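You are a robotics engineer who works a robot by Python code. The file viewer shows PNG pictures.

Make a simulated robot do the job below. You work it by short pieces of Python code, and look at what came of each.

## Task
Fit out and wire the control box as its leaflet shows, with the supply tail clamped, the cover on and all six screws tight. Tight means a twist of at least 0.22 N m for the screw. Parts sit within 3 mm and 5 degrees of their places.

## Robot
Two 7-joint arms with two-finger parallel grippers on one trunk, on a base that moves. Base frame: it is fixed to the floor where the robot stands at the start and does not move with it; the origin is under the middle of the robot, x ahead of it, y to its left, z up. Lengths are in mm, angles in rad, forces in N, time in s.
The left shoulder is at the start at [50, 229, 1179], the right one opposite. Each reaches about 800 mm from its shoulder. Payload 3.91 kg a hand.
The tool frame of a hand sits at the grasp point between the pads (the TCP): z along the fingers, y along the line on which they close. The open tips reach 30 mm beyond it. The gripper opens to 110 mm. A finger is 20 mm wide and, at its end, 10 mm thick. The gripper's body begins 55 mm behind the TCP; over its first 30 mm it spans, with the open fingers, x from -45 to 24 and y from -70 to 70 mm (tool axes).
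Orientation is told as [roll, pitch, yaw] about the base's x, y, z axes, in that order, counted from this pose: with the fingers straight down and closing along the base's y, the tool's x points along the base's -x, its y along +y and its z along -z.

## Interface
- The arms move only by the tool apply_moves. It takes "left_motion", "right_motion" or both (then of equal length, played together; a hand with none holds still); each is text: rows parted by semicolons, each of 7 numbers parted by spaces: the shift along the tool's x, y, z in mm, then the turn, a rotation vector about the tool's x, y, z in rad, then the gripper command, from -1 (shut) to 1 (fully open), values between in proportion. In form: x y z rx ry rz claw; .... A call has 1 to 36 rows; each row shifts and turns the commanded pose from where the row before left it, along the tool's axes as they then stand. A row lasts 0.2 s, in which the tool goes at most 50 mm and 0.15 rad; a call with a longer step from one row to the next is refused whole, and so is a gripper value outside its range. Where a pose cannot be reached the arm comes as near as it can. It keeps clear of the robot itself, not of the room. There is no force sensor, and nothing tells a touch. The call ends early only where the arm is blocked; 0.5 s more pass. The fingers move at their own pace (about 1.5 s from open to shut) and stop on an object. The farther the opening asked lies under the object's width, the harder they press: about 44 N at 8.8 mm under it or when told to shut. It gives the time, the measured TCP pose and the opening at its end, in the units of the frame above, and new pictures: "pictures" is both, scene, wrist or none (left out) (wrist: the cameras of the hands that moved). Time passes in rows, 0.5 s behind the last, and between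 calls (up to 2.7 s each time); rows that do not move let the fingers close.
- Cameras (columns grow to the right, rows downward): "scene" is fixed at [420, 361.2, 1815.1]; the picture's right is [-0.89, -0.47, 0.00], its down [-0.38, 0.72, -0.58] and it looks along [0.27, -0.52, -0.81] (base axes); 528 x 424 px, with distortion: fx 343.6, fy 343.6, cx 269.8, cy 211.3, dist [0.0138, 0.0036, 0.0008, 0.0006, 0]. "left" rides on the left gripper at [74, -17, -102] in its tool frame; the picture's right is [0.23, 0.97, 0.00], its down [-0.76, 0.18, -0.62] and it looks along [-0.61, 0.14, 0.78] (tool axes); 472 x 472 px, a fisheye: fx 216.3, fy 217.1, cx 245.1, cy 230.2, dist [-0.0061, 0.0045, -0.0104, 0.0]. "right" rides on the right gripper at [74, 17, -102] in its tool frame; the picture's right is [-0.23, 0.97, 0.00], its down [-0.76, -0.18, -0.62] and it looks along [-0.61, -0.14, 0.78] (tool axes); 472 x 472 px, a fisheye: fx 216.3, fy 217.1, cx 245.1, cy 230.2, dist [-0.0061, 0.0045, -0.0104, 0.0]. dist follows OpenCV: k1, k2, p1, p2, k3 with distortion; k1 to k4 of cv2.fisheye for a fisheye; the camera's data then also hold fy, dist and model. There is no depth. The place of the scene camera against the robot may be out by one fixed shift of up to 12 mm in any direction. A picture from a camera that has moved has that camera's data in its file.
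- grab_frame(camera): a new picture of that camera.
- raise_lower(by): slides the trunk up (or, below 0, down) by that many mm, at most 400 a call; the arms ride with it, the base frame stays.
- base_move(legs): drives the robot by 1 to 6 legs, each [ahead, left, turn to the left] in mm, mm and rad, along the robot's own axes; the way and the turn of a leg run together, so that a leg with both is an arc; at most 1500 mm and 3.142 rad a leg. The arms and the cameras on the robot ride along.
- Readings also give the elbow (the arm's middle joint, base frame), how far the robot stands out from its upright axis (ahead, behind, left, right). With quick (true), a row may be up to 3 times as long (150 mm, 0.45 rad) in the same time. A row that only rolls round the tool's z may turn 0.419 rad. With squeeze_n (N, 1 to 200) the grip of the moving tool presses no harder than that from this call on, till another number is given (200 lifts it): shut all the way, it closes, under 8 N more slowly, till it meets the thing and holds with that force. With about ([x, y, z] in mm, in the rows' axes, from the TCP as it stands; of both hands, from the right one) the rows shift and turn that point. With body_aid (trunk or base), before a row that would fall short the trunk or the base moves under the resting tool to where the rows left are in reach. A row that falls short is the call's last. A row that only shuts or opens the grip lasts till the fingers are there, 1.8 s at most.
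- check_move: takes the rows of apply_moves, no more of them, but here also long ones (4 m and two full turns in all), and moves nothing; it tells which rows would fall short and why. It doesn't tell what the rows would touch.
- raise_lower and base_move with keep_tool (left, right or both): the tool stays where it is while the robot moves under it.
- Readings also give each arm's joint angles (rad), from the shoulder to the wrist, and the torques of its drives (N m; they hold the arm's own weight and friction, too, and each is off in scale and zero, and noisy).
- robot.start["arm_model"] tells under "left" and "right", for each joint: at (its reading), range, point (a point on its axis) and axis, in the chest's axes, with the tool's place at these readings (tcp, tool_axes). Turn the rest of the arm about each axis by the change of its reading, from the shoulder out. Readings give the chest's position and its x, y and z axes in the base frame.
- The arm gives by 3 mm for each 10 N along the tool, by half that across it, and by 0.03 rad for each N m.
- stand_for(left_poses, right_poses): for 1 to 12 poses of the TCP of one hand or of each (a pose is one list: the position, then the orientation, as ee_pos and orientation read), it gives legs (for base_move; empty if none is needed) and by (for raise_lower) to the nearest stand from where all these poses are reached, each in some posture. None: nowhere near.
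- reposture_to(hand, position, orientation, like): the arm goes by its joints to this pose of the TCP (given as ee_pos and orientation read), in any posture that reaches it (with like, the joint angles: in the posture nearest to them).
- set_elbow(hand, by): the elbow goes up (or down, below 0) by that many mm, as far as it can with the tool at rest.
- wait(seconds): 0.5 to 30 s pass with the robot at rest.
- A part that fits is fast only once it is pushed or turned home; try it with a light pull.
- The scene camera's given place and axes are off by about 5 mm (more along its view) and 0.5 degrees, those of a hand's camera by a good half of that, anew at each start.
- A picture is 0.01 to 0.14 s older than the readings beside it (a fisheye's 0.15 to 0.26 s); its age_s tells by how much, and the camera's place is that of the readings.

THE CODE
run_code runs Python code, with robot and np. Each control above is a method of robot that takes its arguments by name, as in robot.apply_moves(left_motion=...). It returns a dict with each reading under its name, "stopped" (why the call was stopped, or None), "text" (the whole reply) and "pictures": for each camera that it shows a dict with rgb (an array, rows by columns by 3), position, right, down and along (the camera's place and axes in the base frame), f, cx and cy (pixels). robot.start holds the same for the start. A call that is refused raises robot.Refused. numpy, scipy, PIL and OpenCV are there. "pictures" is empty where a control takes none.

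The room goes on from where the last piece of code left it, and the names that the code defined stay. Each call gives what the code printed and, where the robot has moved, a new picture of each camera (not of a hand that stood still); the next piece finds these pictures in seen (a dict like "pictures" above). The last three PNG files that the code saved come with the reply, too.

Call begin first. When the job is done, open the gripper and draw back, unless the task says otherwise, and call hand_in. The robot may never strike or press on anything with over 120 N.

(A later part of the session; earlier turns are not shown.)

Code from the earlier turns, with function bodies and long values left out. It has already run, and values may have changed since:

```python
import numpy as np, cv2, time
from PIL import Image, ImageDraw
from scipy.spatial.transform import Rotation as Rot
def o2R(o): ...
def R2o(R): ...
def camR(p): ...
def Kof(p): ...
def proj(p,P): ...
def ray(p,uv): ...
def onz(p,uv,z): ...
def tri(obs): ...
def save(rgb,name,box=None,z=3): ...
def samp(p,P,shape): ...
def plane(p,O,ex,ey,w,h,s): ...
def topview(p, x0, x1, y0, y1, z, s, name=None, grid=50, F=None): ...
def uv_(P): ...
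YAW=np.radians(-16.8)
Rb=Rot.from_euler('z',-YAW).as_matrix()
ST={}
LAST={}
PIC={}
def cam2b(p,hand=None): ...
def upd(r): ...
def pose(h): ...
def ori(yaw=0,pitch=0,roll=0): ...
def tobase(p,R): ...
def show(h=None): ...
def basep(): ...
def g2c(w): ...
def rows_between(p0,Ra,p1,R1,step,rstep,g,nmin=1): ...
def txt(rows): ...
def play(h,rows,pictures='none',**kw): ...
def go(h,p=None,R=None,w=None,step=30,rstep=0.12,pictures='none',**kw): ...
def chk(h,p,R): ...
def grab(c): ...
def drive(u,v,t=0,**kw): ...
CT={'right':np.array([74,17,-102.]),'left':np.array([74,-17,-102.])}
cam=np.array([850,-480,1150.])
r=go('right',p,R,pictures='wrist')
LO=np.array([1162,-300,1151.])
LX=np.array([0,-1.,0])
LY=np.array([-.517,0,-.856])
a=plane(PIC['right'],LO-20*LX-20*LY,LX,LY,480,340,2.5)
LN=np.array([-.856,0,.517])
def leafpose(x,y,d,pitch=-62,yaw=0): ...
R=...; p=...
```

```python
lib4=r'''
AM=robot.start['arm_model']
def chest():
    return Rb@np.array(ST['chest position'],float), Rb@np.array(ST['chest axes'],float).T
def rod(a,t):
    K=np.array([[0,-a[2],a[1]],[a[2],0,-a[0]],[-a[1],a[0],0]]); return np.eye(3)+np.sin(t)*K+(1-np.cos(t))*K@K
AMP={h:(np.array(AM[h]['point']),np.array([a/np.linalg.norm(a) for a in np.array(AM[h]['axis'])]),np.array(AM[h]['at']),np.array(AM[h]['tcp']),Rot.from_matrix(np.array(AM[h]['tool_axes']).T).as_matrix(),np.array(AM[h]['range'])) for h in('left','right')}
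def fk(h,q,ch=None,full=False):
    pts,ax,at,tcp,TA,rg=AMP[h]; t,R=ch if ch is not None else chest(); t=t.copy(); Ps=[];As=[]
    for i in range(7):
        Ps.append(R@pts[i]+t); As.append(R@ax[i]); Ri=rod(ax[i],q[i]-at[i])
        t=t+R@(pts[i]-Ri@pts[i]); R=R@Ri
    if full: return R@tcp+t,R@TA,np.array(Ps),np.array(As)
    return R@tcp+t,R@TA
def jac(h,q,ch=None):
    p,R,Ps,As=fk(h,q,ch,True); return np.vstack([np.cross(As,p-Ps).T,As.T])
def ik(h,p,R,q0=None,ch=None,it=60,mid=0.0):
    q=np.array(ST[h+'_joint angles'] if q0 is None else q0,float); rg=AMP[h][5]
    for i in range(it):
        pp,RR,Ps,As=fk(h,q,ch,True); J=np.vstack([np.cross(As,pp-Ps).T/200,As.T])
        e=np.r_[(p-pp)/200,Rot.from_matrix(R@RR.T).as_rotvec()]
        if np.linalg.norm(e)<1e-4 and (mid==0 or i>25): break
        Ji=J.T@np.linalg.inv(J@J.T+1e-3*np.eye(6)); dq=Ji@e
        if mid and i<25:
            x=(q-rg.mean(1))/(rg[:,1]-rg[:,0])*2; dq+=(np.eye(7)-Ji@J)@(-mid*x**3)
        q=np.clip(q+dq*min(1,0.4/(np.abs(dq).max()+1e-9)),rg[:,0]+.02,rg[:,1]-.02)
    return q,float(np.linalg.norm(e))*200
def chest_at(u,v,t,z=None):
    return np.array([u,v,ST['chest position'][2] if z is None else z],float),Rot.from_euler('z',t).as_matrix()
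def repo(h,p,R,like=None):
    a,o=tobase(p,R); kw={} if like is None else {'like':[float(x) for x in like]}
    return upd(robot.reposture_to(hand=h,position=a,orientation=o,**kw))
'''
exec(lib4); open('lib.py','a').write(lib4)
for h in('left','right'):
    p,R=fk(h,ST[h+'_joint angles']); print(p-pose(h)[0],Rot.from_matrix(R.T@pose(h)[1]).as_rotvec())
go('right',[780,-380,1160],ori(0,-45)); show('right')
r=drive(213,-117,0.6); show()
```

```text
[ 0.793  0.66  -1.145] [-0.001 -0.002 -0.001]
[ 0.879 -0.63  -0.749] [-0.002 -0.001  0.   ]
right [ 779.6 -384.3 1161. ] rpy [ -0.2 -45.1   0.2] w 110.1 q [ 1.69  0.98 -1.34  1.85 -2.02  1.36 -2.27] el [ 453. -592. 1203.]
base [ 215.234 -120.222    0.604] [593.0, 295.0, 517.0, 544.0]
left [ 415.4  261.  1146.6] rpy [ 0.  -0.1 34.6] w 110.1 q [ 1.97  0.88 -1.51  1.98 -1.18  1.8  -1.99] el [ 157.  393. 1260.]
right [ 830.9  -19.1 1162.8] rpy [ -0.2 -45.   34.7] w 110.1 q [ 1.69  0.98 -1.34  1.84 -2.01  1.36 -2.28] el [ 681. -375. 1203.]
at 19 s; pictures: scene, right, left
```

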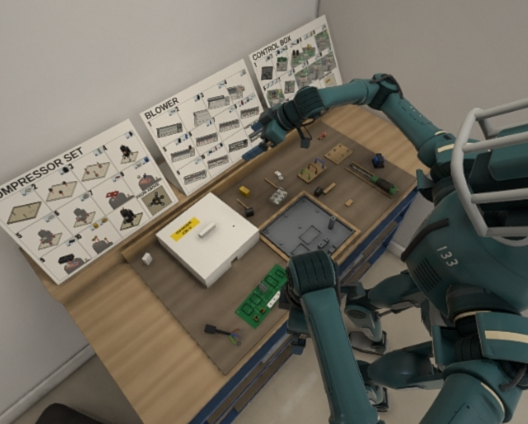

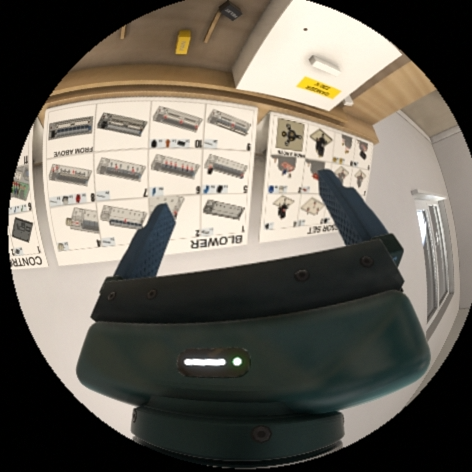

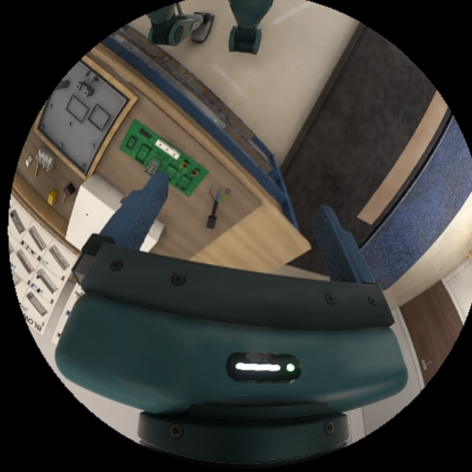

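```python
r=drive(210,-260,0.6)
go('right',[950,-420,1170],ori(0,-55)); show('right')
LP=[]
for x,y in [(80,130),(200,130),(320,150),(320,220),(200,220),(80,220)]:
    p,R=leafpose(x,y,170,-58); t=chk('right',p,R); print(x,y,t[:150])
    if t.startswith('every'):
        go('right',p,R); robot.wait(seconds=0.5); LP.append(grab('right')); show('right')
for i,p in enumerate(LP[:3]):
    x0=[0,120,230][i]
    Image.fromarray(plane(p,LO+x0*LX+25*LY,LX,LY,200,200,6)).save('abc'[i]+'.png')
```

```text
base [ 210.345 -259.374    0.603] [593.0, 295.0, 517.0, 544.0]
right [ 947.2 -420.8 1169.9] rpy [ -0.1 -54.8   0.4] w 110.1 q [ 1.6   1.42 -1.28  1.73 -2.26  1.27 -2.23] el [ 604. -634. 1186.]
80 130 every row is in reach
right [1075.7 -398.7 1136.2] rpy [  0.1 -58.2  -0.4] w 110.1 q [ 1.54  1.09 -1.32  1.11 -2.33  0.96 -2.37] el [ 659. -550. 1182.]
200 130 every row is in reach
right [1077.  -517.2 1139.6] rpy [ -0.1 -58.1   0.2] w 110.1 q [ 1.52  1.28 -1.28  1.04 -2.11  0.83 -2.67] el [ 634. -602. 1182.]
320 150 every row is in reach
right [1063.8 -635.  1116.3] rpy [  0.1 -58.2  -0. ] w 110.1 q [ 1.76  1.42 -1.68  0.9  -1.7   0.64 -3.02] el [ 601. -636. 1194.]
320 220 every row is in reach
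right [1029.9 -636.8 1059. ] rpy [ -0.  -57.6  -0.3] w 110.1 q [ 1.65  1.57 -1.73  1.14 -1.83  0.52 -2.79] el [ 569. -668. 1180.]
200 220 every row is in reach
right [1025.4 -518.1 1059.2] rpy [ -0.1 -58.3   0.1] w 110.1 q [ 1.61  1.47 -1.69  1.38 -2.28  0.68 -2.25] el [ 593. -646. 1182.]
80 220 every row is in reach
right [1030.1 -398.1 1061.3] rpy [ -0.2 -58.3   0.1] w 110.1 q [ 1.6   1.24 -1.71  1.4  -2.45  0.84 -1.97] el [ 640. -592. 1193.]
at 36 s; pictures: scene, right, left, a.png, b.png, c.png
```

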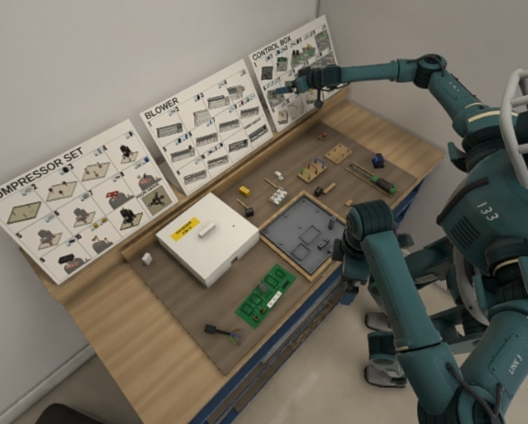

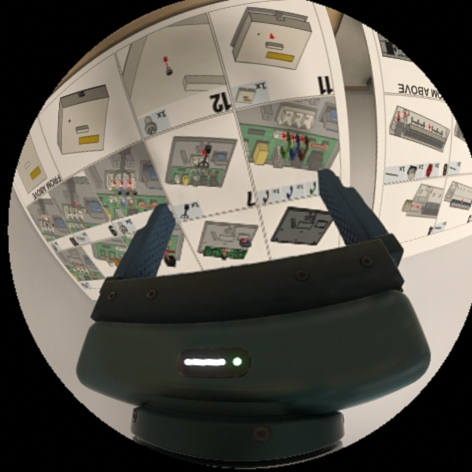

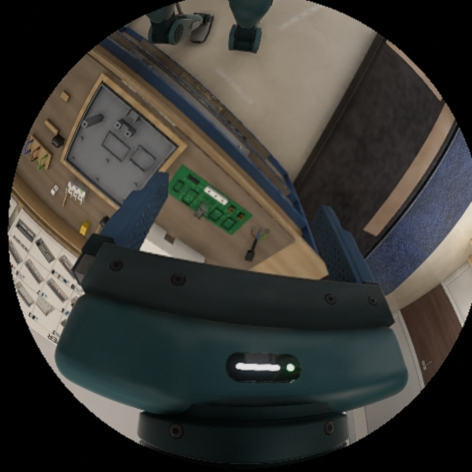

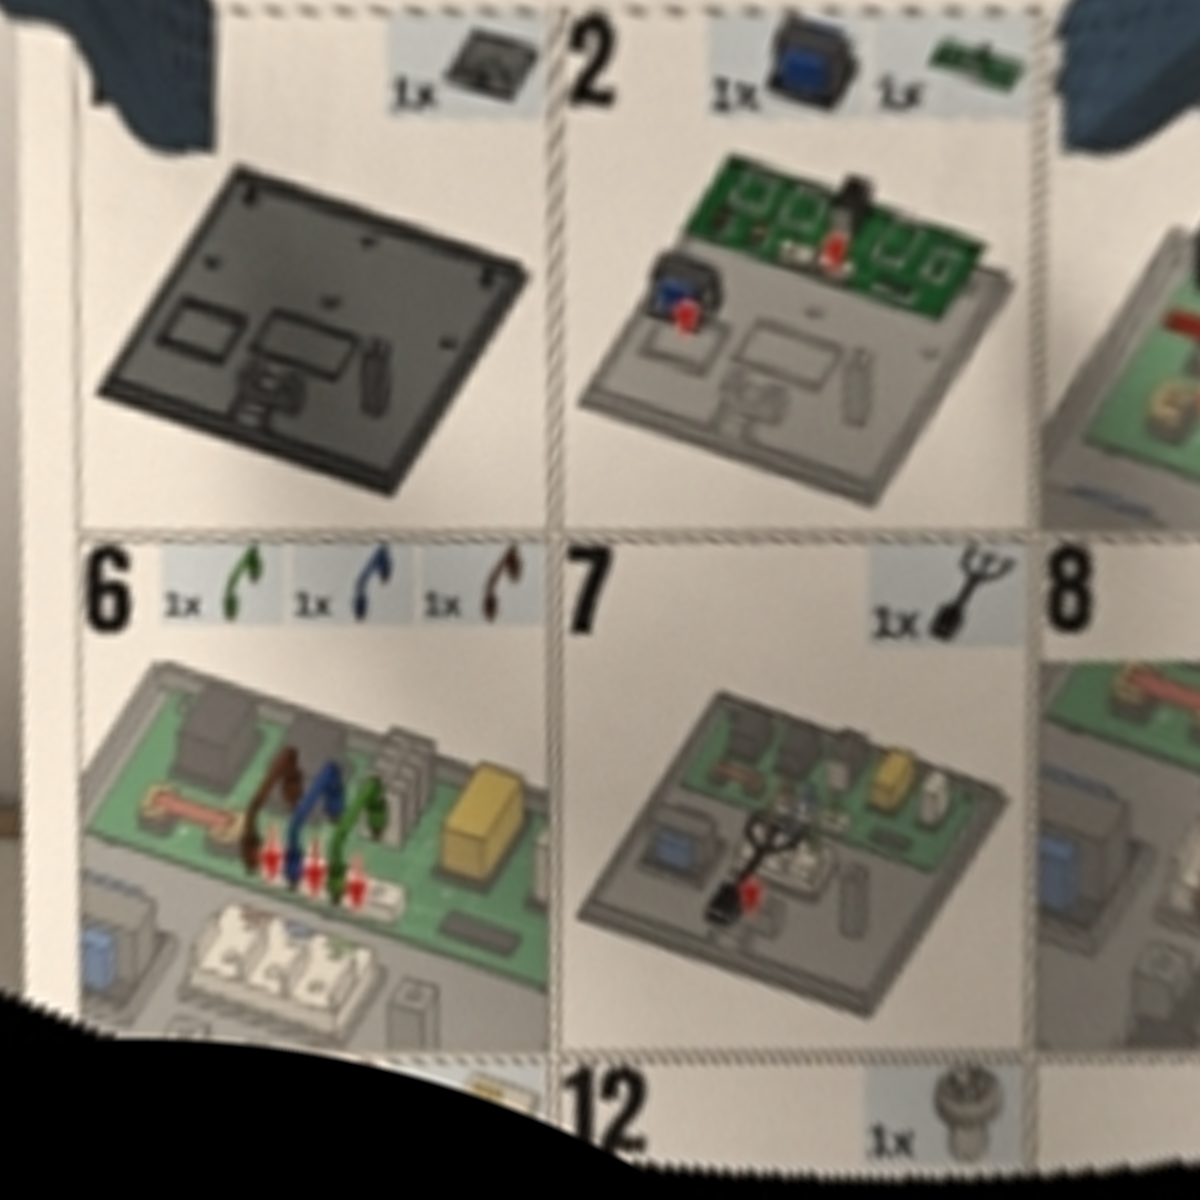

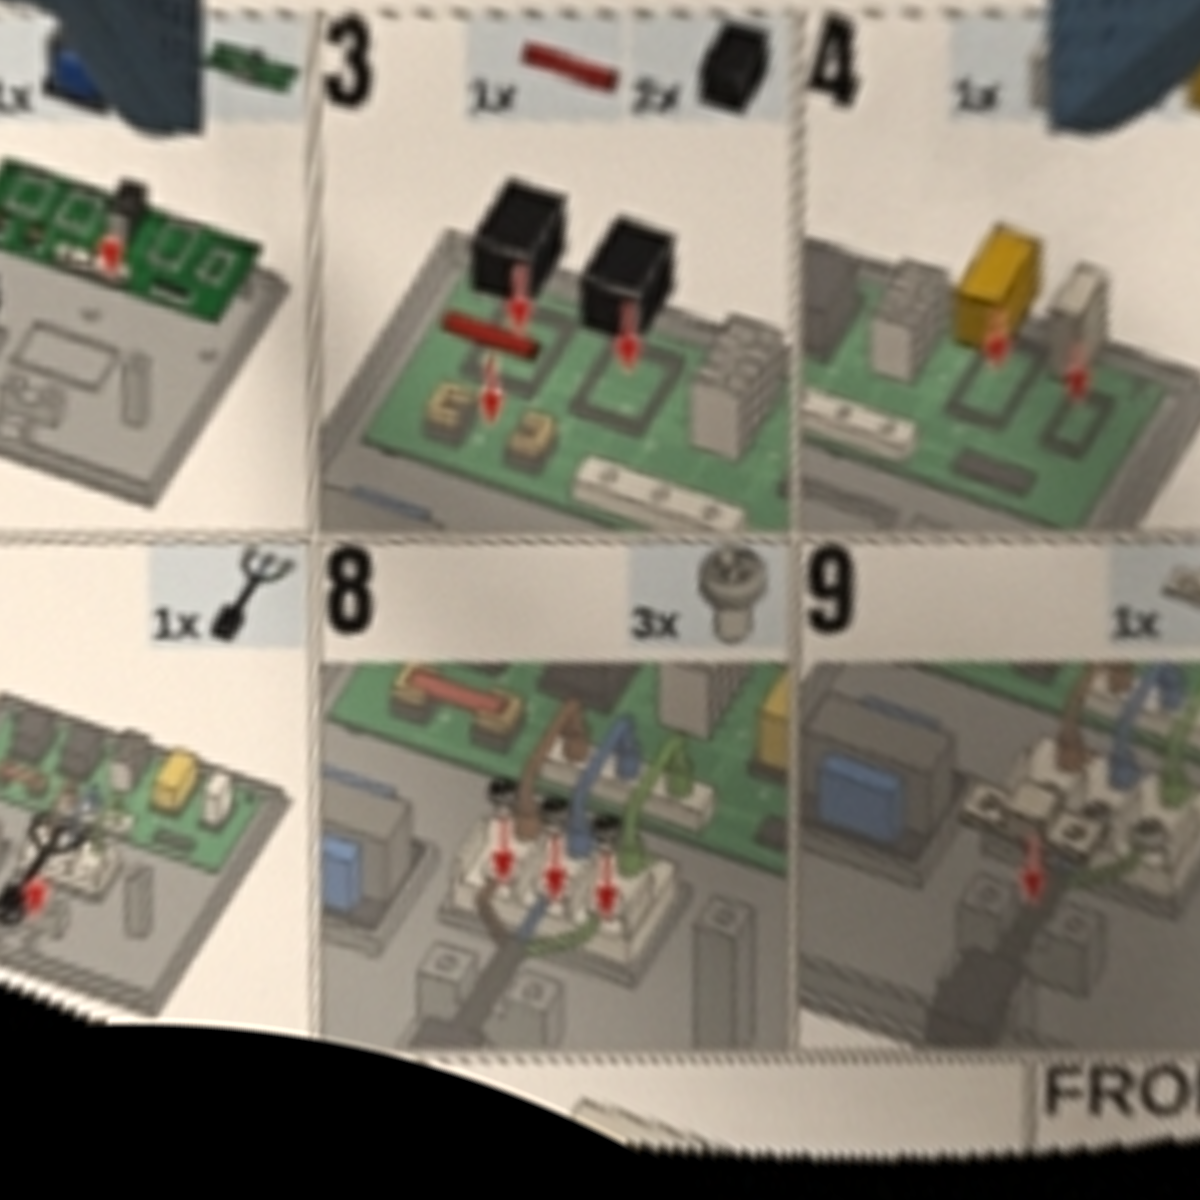

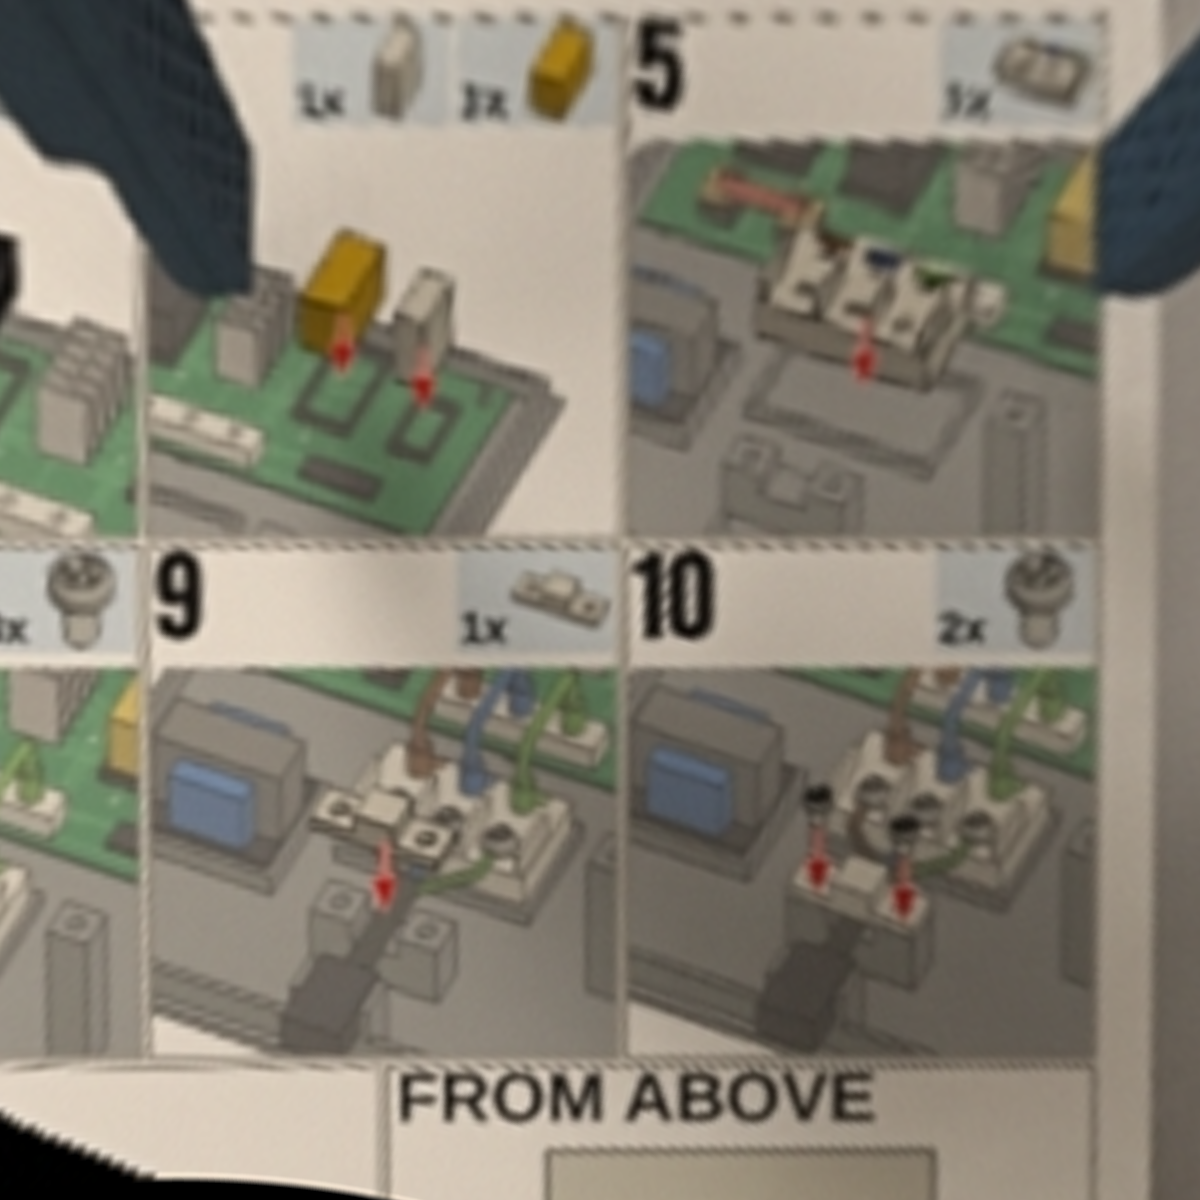

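```python
a=plane(LP[5],LO+0*LX+190*LY,LX,LY,200,110,4); b=plane(LP[3],LO+200*LX+190*LY,LX,LY,220,110,4)
Image.fromarray(np.hstack([a,b])).save('a.png')
go('right',[900,-400,1080],ori(0,-30))
SV=[]
def look(h,p,R,store=True):
    go(h,p,R); upd(robot.wait(seconds=0.5)); q=grab(h)
    if store: SV.append(q)
    return q
q=look('right',[880,-450,960],ori(0,-5)); show('right')
topview(q,660,960,-600,-280,828,3.5,'b.png',grid=20)
q=look('right',[740,-450,960],ori(0,-5)); show('right')
topview(q,520,820,-600,-280,828,3.5,'c.png',grid=20)
```

```text
right [ 882.2 -450.9  958.8] rpy [ 0.2 -5.  -0.2] w 110.1 q [ 1.56  1.35 -1.66  1.42 -1.61  1.4  -2.47] el [ 620. -618. 1179.]
right [ 739.7 -448.4  958.9] rpy [-0.1 -5.   0.5] w 110.1 q [ 1.51  1.68 -1.63  2.06 -1.7   1.42 -2.15] el [ 541. -687. 1180.]
at 41 s; pictures: scene, right, a.png, b.png, c.png
```

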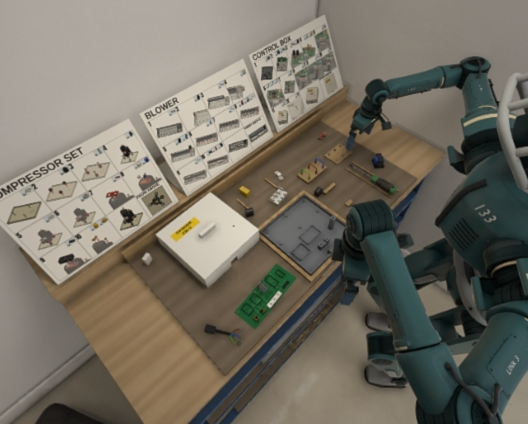

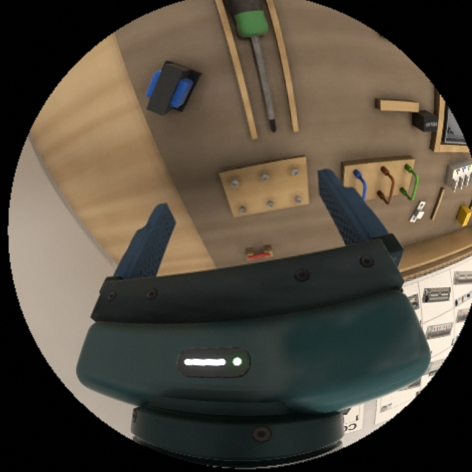

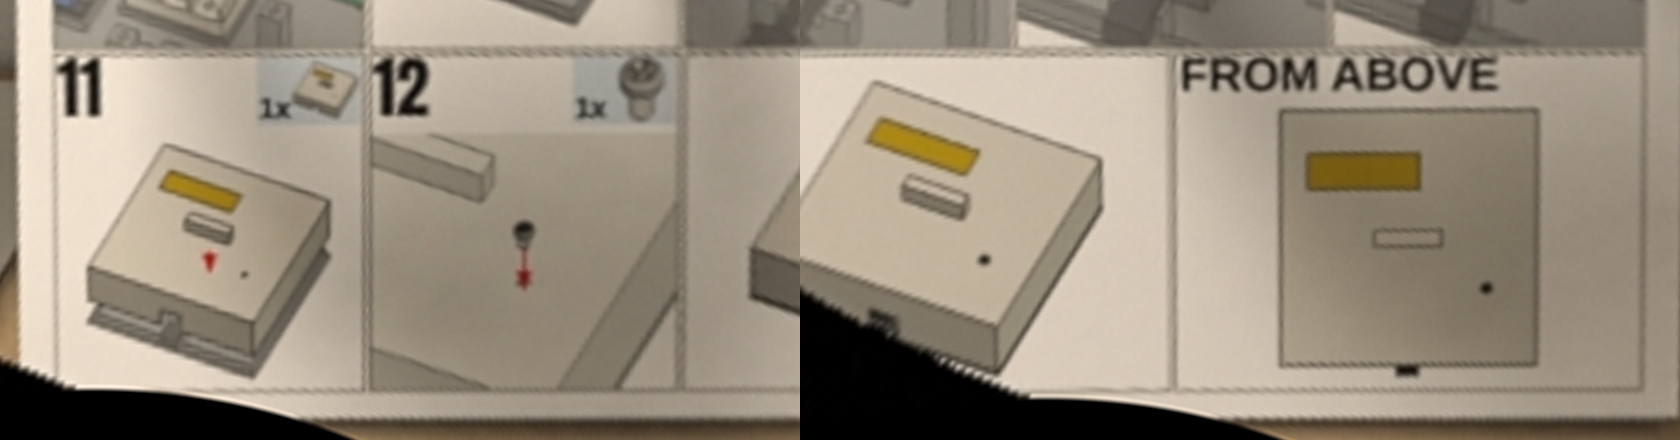

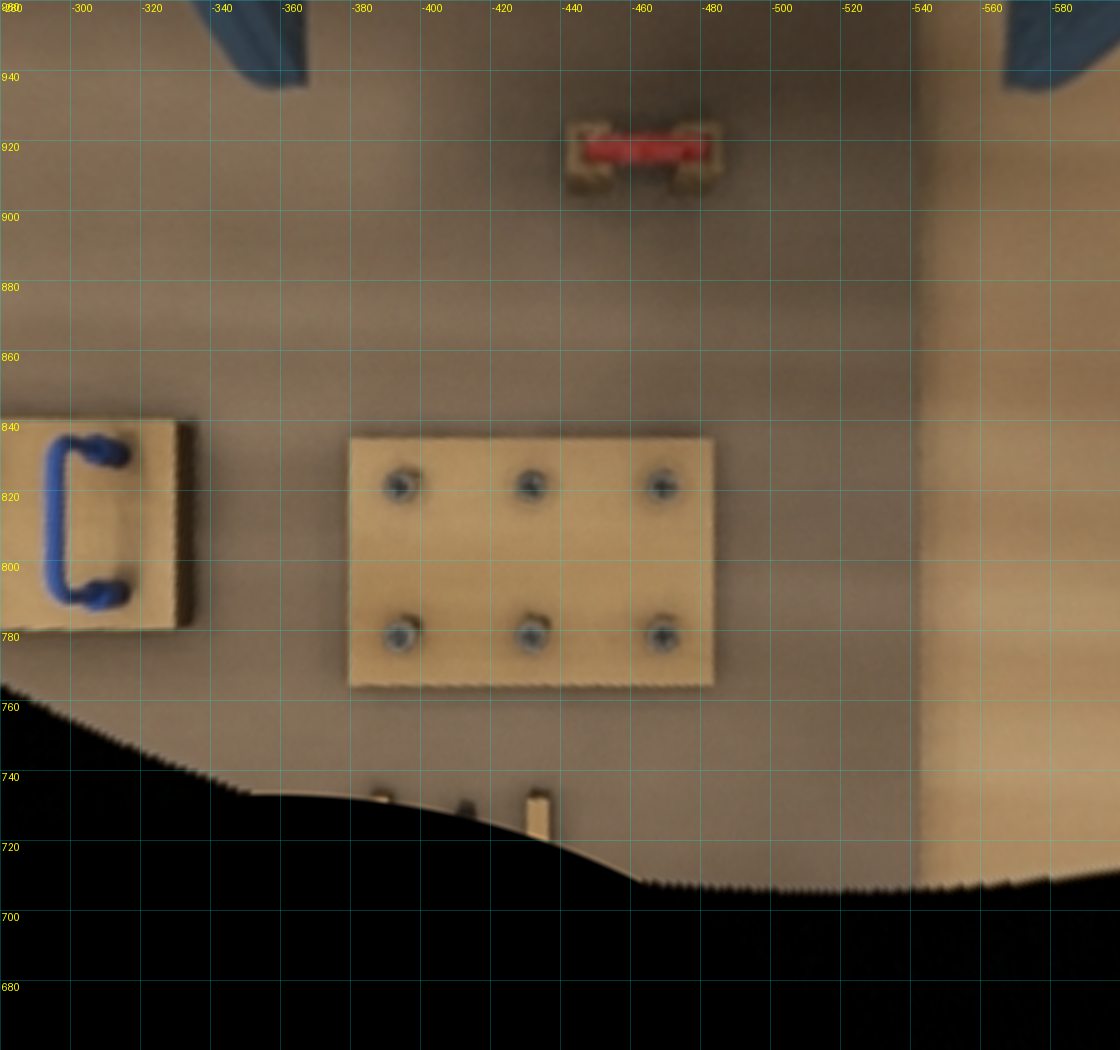

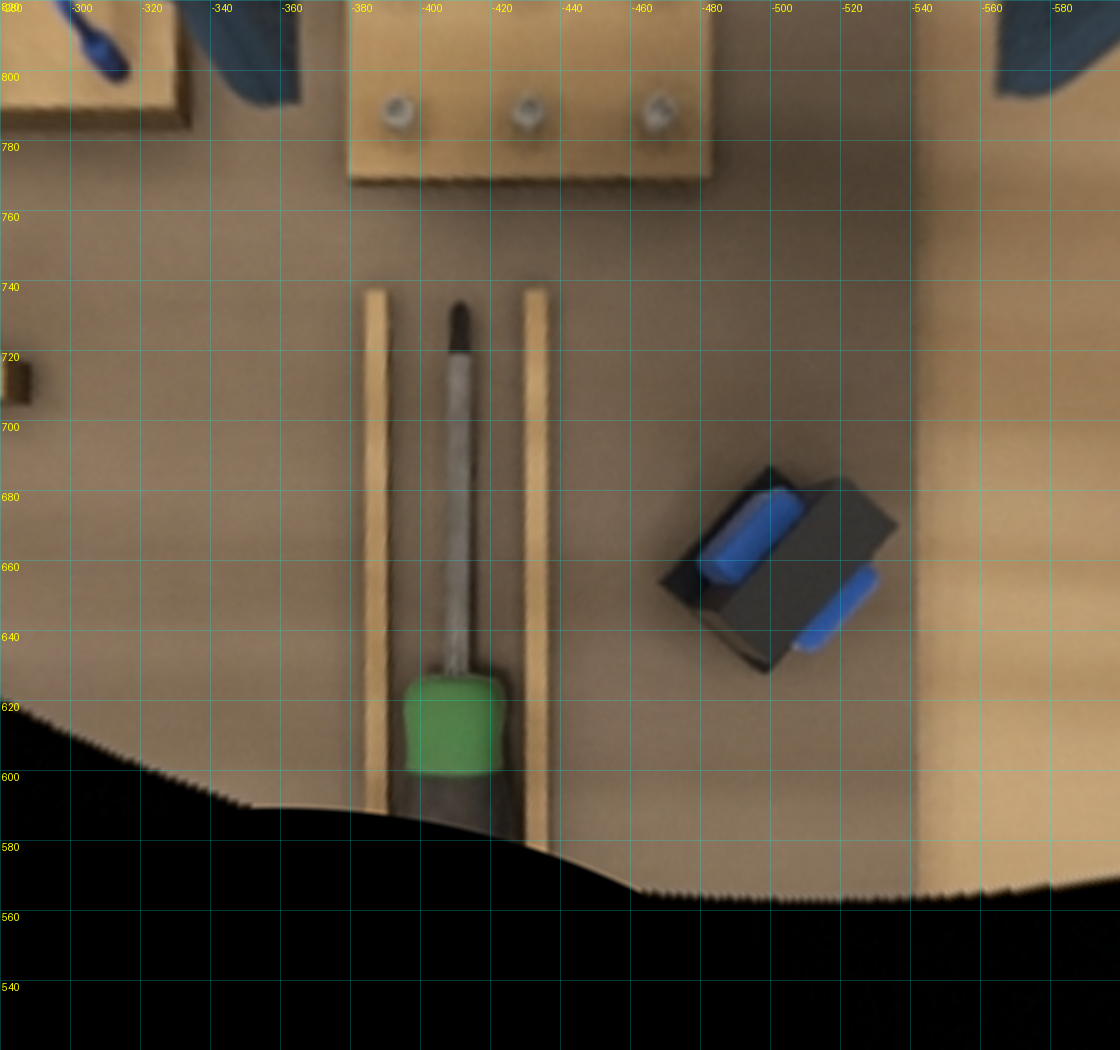

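```python
q=look('right',[860,-260,950],ori(0,-5)); show('right')
topview(q,720,960,-400,-100,828,4,'a.png',grid=20)
q=look('right',[920,-120,960],ori(10,-10)); show('right')
topview(q,760,1000,-260,40,828,4,'b.png',grid=20)
q=look('right',[740,-270,950],ori(15,-5)); show('right')
topview(q,580,800,-420,-140,828,4,'c.png',grid=20)
```

```text
right [ 861.1 -261.1  950.8] rpy [ 0.2 -5.1 -0.1] w 110.1 q [ 1.54  0.94 -1.68  1.38 -1.64  1.39 -2.09] el [ 677. -506. 1180.]
right [ 918.7 -122.1  961.1] rpy [-0.3 -9.8  9.9] w 110.1 q [ 1.54  0.4  -1.64  0.67 -1.64  1.37 -2.43] el [ 676. -343. 1171.]
right [ 740.  -269.9  946.5] rpy [ 0.2 -5.  15.1] w 110.1 q [ 1.53  1.14 -1.68  1.93 -1.72  1.4  -1.99] el [ 653. -561. 1176.]
at 49 s; pictures: scene, right, a.png, b.png, c.png
```

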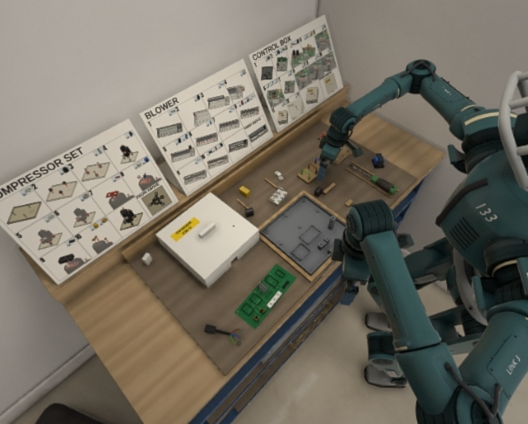

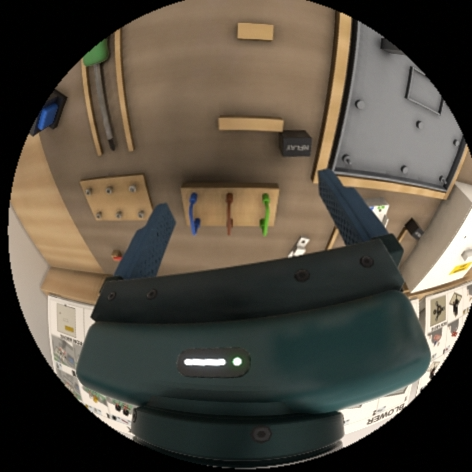

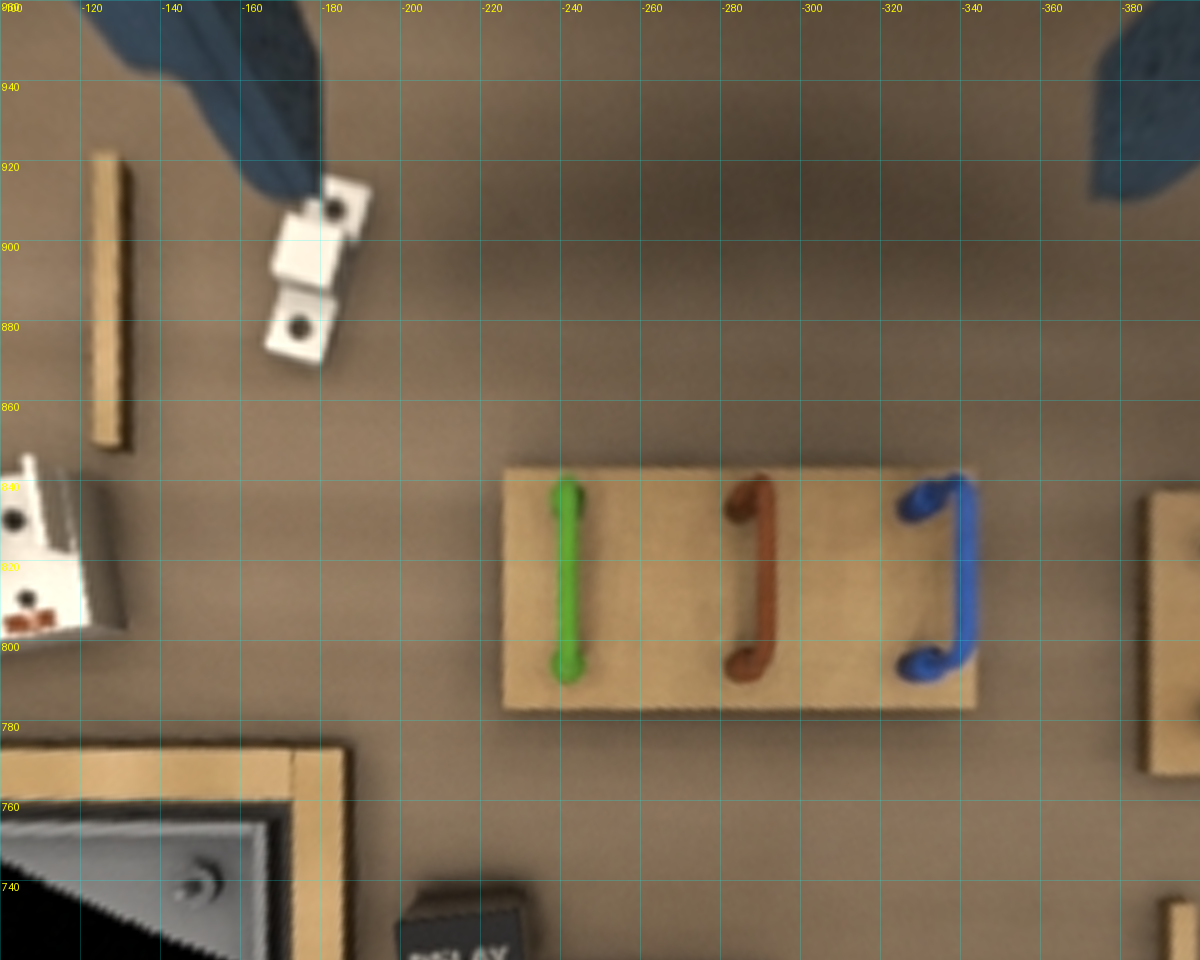

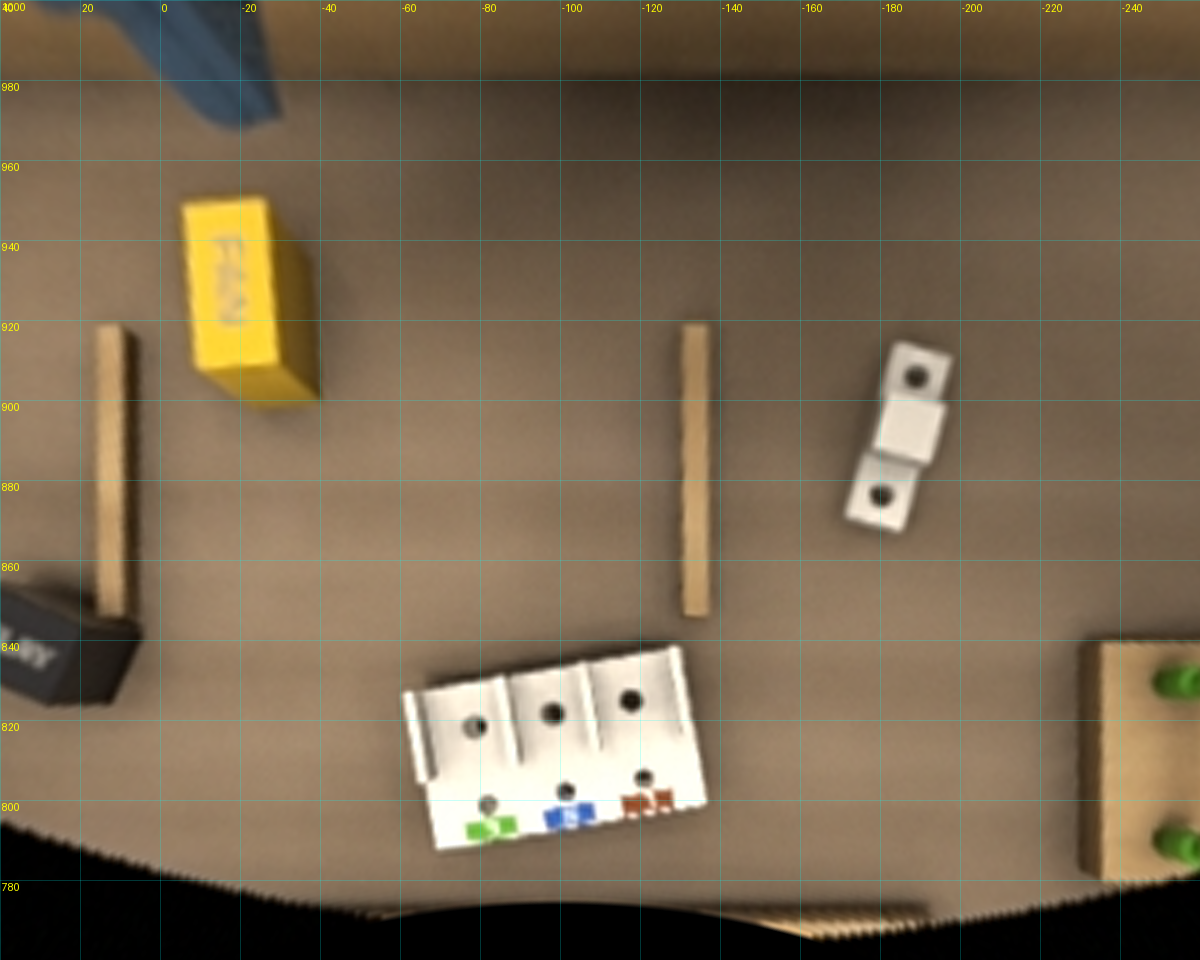

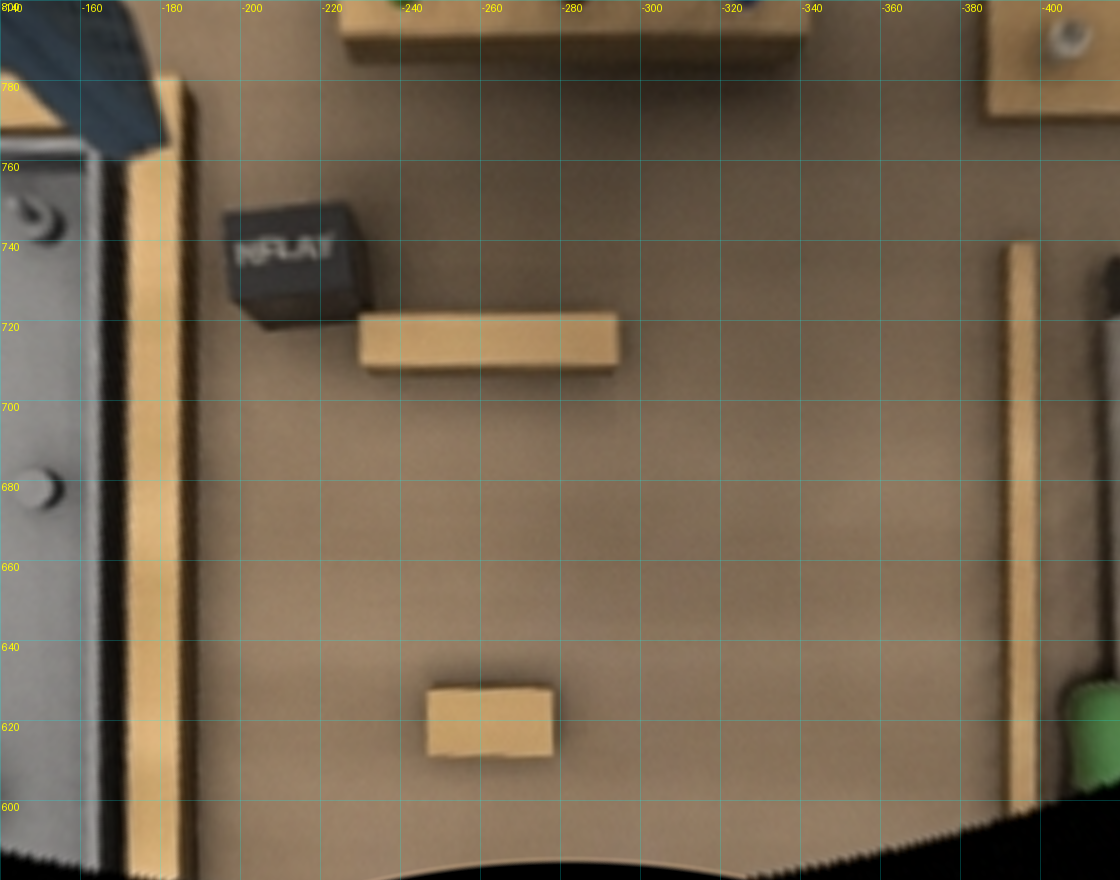

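```python
go('right',[680,-200,1050],ori(34,0))
r=drive(205,-70,0.6); r=drive(205,-70,0)
show()
q=look('right',[680,-70,960],ori(0,0)); show('right')
topview(q,500,790,-200,90,832,4,'a.png',grid=20)
print(LAST['r']['text'])
```

```text
base [195.344 -73.371   0.61 ] [472.0, 295.0, 518.0, 523.0]
base [207.442 -68.465   0.012] [471.0, 295.0, 518.0, 524.0]
left [ 587.2  136.9 1146.7] rpy [ 0.1 -0.1  0.8] w 110.1 q [ 1.95  0.89 -1.51  1.99 -1.2   1.79 -1.99] el [ 445.  394. 1264.]
right [ 634.7 -277.8 1050.5] rpy [-0.1  0.2  0.2] w 110.1 q [ 1.67  0.91 -1.52  1.94 -1.46  1.68 -2.1 ] el [ 467. -526. 1206.]
right [681.7 -70.9 960.1] rpy [-0.2  0.2  0.2] w 110.1 q [ 1.51  0.25 -1.6   1.47 -1.63  1.53 -1.9 ] el [ 566. -350. 1165.]
taken
at 58 s; pictures: scene, right, left, a.png
```

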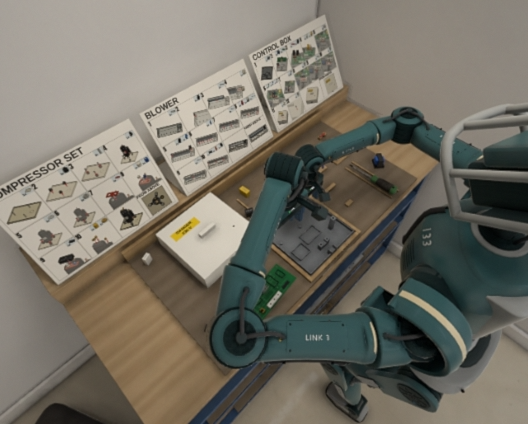

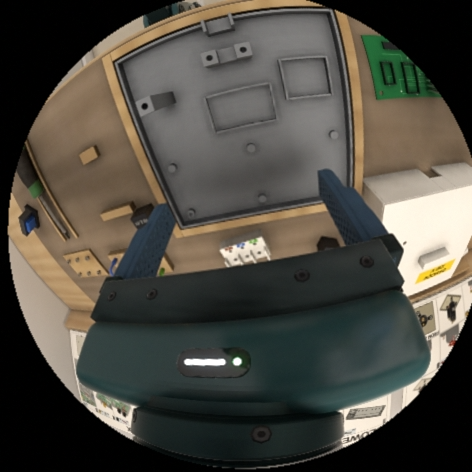

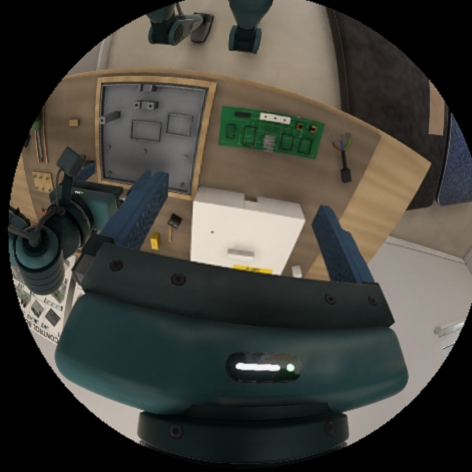

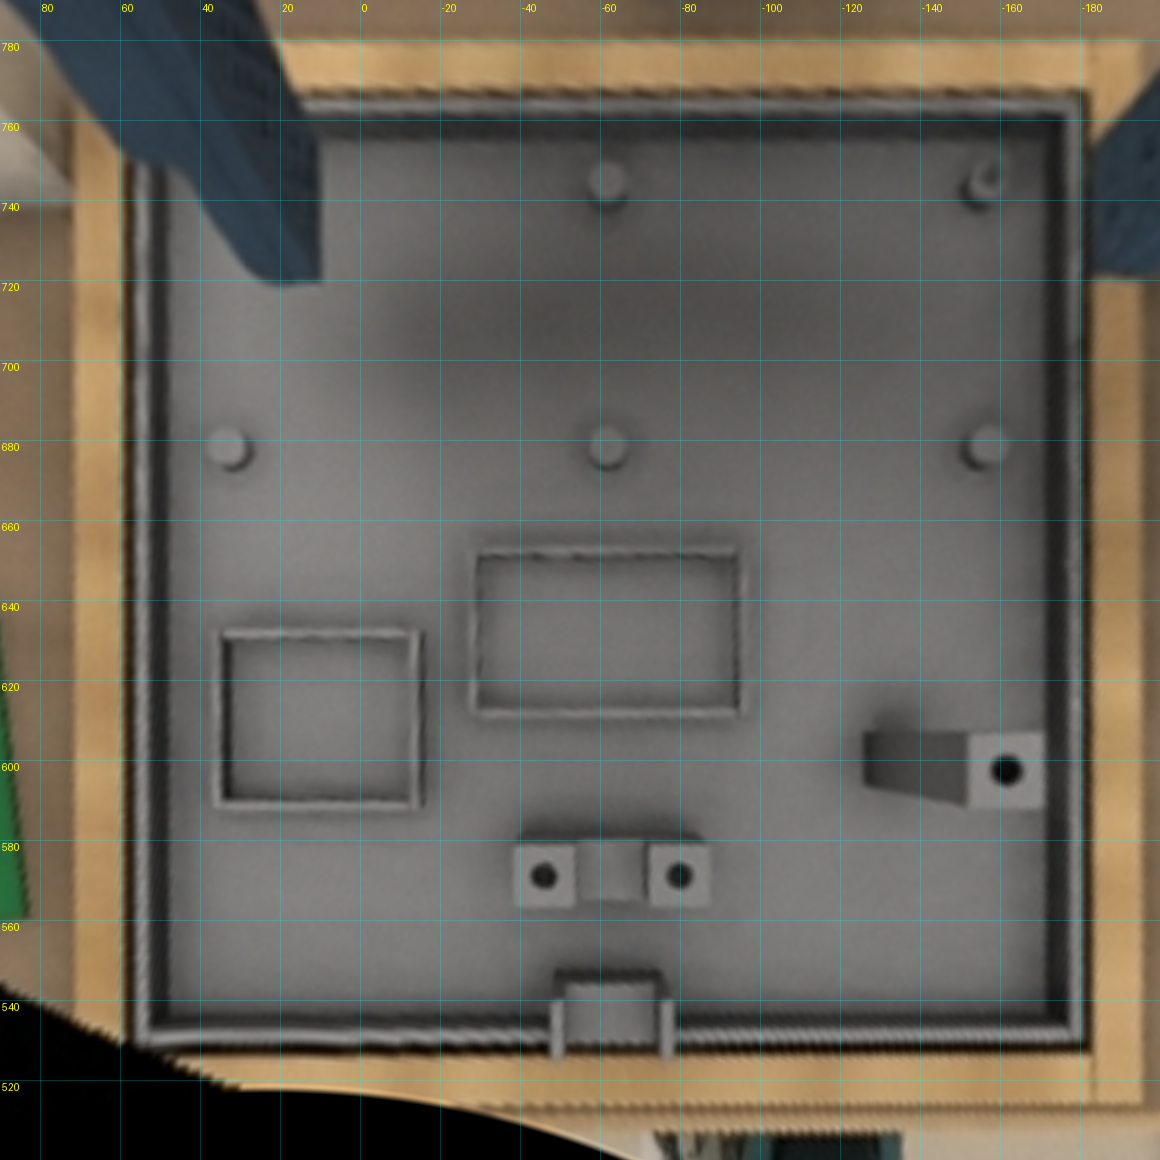

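```python
go('left',[560,330,1100],ori(0,0))
CAL={'right':[SV[-1]],'left':[]}
def aim(h,target,yaw,pitch,roll,dist,ang=18):
    R=ori(yaw)@Rot.from_euler('yx',[pitch,roll],degrees=True).as_matrix()
    c=CT[h]; n=-c[:2]/np.linalg.norm(c[:2]); d=np.r_[n*np.sin(np.radians(ang)),np.cos(np.radians(ang))]
    return np.array(target,float)-R@(c+d*dist),R
T=[600,-80,860]
for yaw,pitch,roll,dist,ang in [(35,0,0,220,20),(0,15,0,210,10),(0,-20,0,250,25),(-20,0,20,230,18),(-45,0,-20,230,18),(-90,0,0,210,15),(-90,-15,0,280,25),(-135,0,10,220,18),(-180,0,0,210,18),(-180,15,-10,240,10),(-225,0,0,220,18)]:
    p,R=aim('right',T,yaw,pitch,roll,dist,ang)
    t=chk('right',p,R)
    if not t.startswith('every') or p[2]<945: print('skip',yaw,p,t[:100]); continue
    CAL['right'].append(look('right',p,R,False)); show('right')
Image.fromarray(np.vstack([np.hstack([q['rgb'][:300] for q in CAL['right'][i:i+3]]) for i in range(0,len(CAL['right'])-2,3)])).save('a.png')
```

```text
right [600.2 -78.1 962.9] rpy [-0.3 -0.2 34.7] w 110.1 q [ 1.51  0.34 -1.63  1.83 -1.65  1.52 -2.24] el [ 560. -374. 1172.]
right [663.2 -87.5 952.3] rpy [-0.1 15.1  0.2] w 110.1 q [ 1.47  0.25 -1.58  1.36 -1.42  1.63 -2.02] el [ 567. -350. 1155.]
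right [530.3 -74.4 966.1] rpy [  0.3 -20.2   0.1] w 110.1 q [ 1.59  0.27 -1.71  2.24 -1.96  1.59 -1.14] el [ 564. -356. 1182.]
right [616.9 -45.2 970.6] rpy [-20.1   0.5 -20. ] w 110.1 q [ 1.61  0.01 -1.71  1.4  -1.44  1.78 -1.39] el [ 569. -276. 1186.]
right [ 574.9 -112.4  966.7] rpy [ 19.9  -0.3 -45.1] w 110.1 q [ 1.53  0.63 -1.65  2.24 -1.93  1.29 -0.68] el [ 525. -459. 1164.]
right [ 595.3 -100.6  963.6] rpy [  0.1   0.1 -90.2] w 110.1 q [ 1.52  0.42 -1.59  1.9  -1.63  1.54 -0.07] el [ 552. -397. 1164.]
right [611.5  -2.  993.1] rpy [ -0.1 -14.8 -90. ] w 110.1 q [ 1.65 -0.07 -1.66  1.41 -1.49  1.75 -0.08] el [ 568. -251. 1198.]
right [607.6 -97.2 968.6] rpy [ -10.1   -0.2 -135. ] w 110.1 q [ 1.52  0.46 -1.57  1.81 -1.47  1.46  0.57] el [ 550. -411. 1160.]
right [586.2 -78.8 958.6] rpy [   0.1    0.2 -179.8] w 110.1 q [ 1.56  0.34 -1.65  1.88 -1.61  1.5   1.55] el [ 561. -374. 1173.]
right [532.8 -50.6 977.2] rpy [  10.1   15.  -177.6] w 110.1 q [ 1.67  0.1  -1.72  2.03 -1.73  1.66  1.92] el [ 572. -301. 1205.]
right [597.3 -72.3 966.8] rpy [  0.2   0.1 135.3] w 110.1 q [ 1.54  0.32 -1.61  1.83 -1.61  1.54  2.3 ] el [ 562. -368. 1166.]
at 83 s; pictures: scene, right, left, a.png
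```

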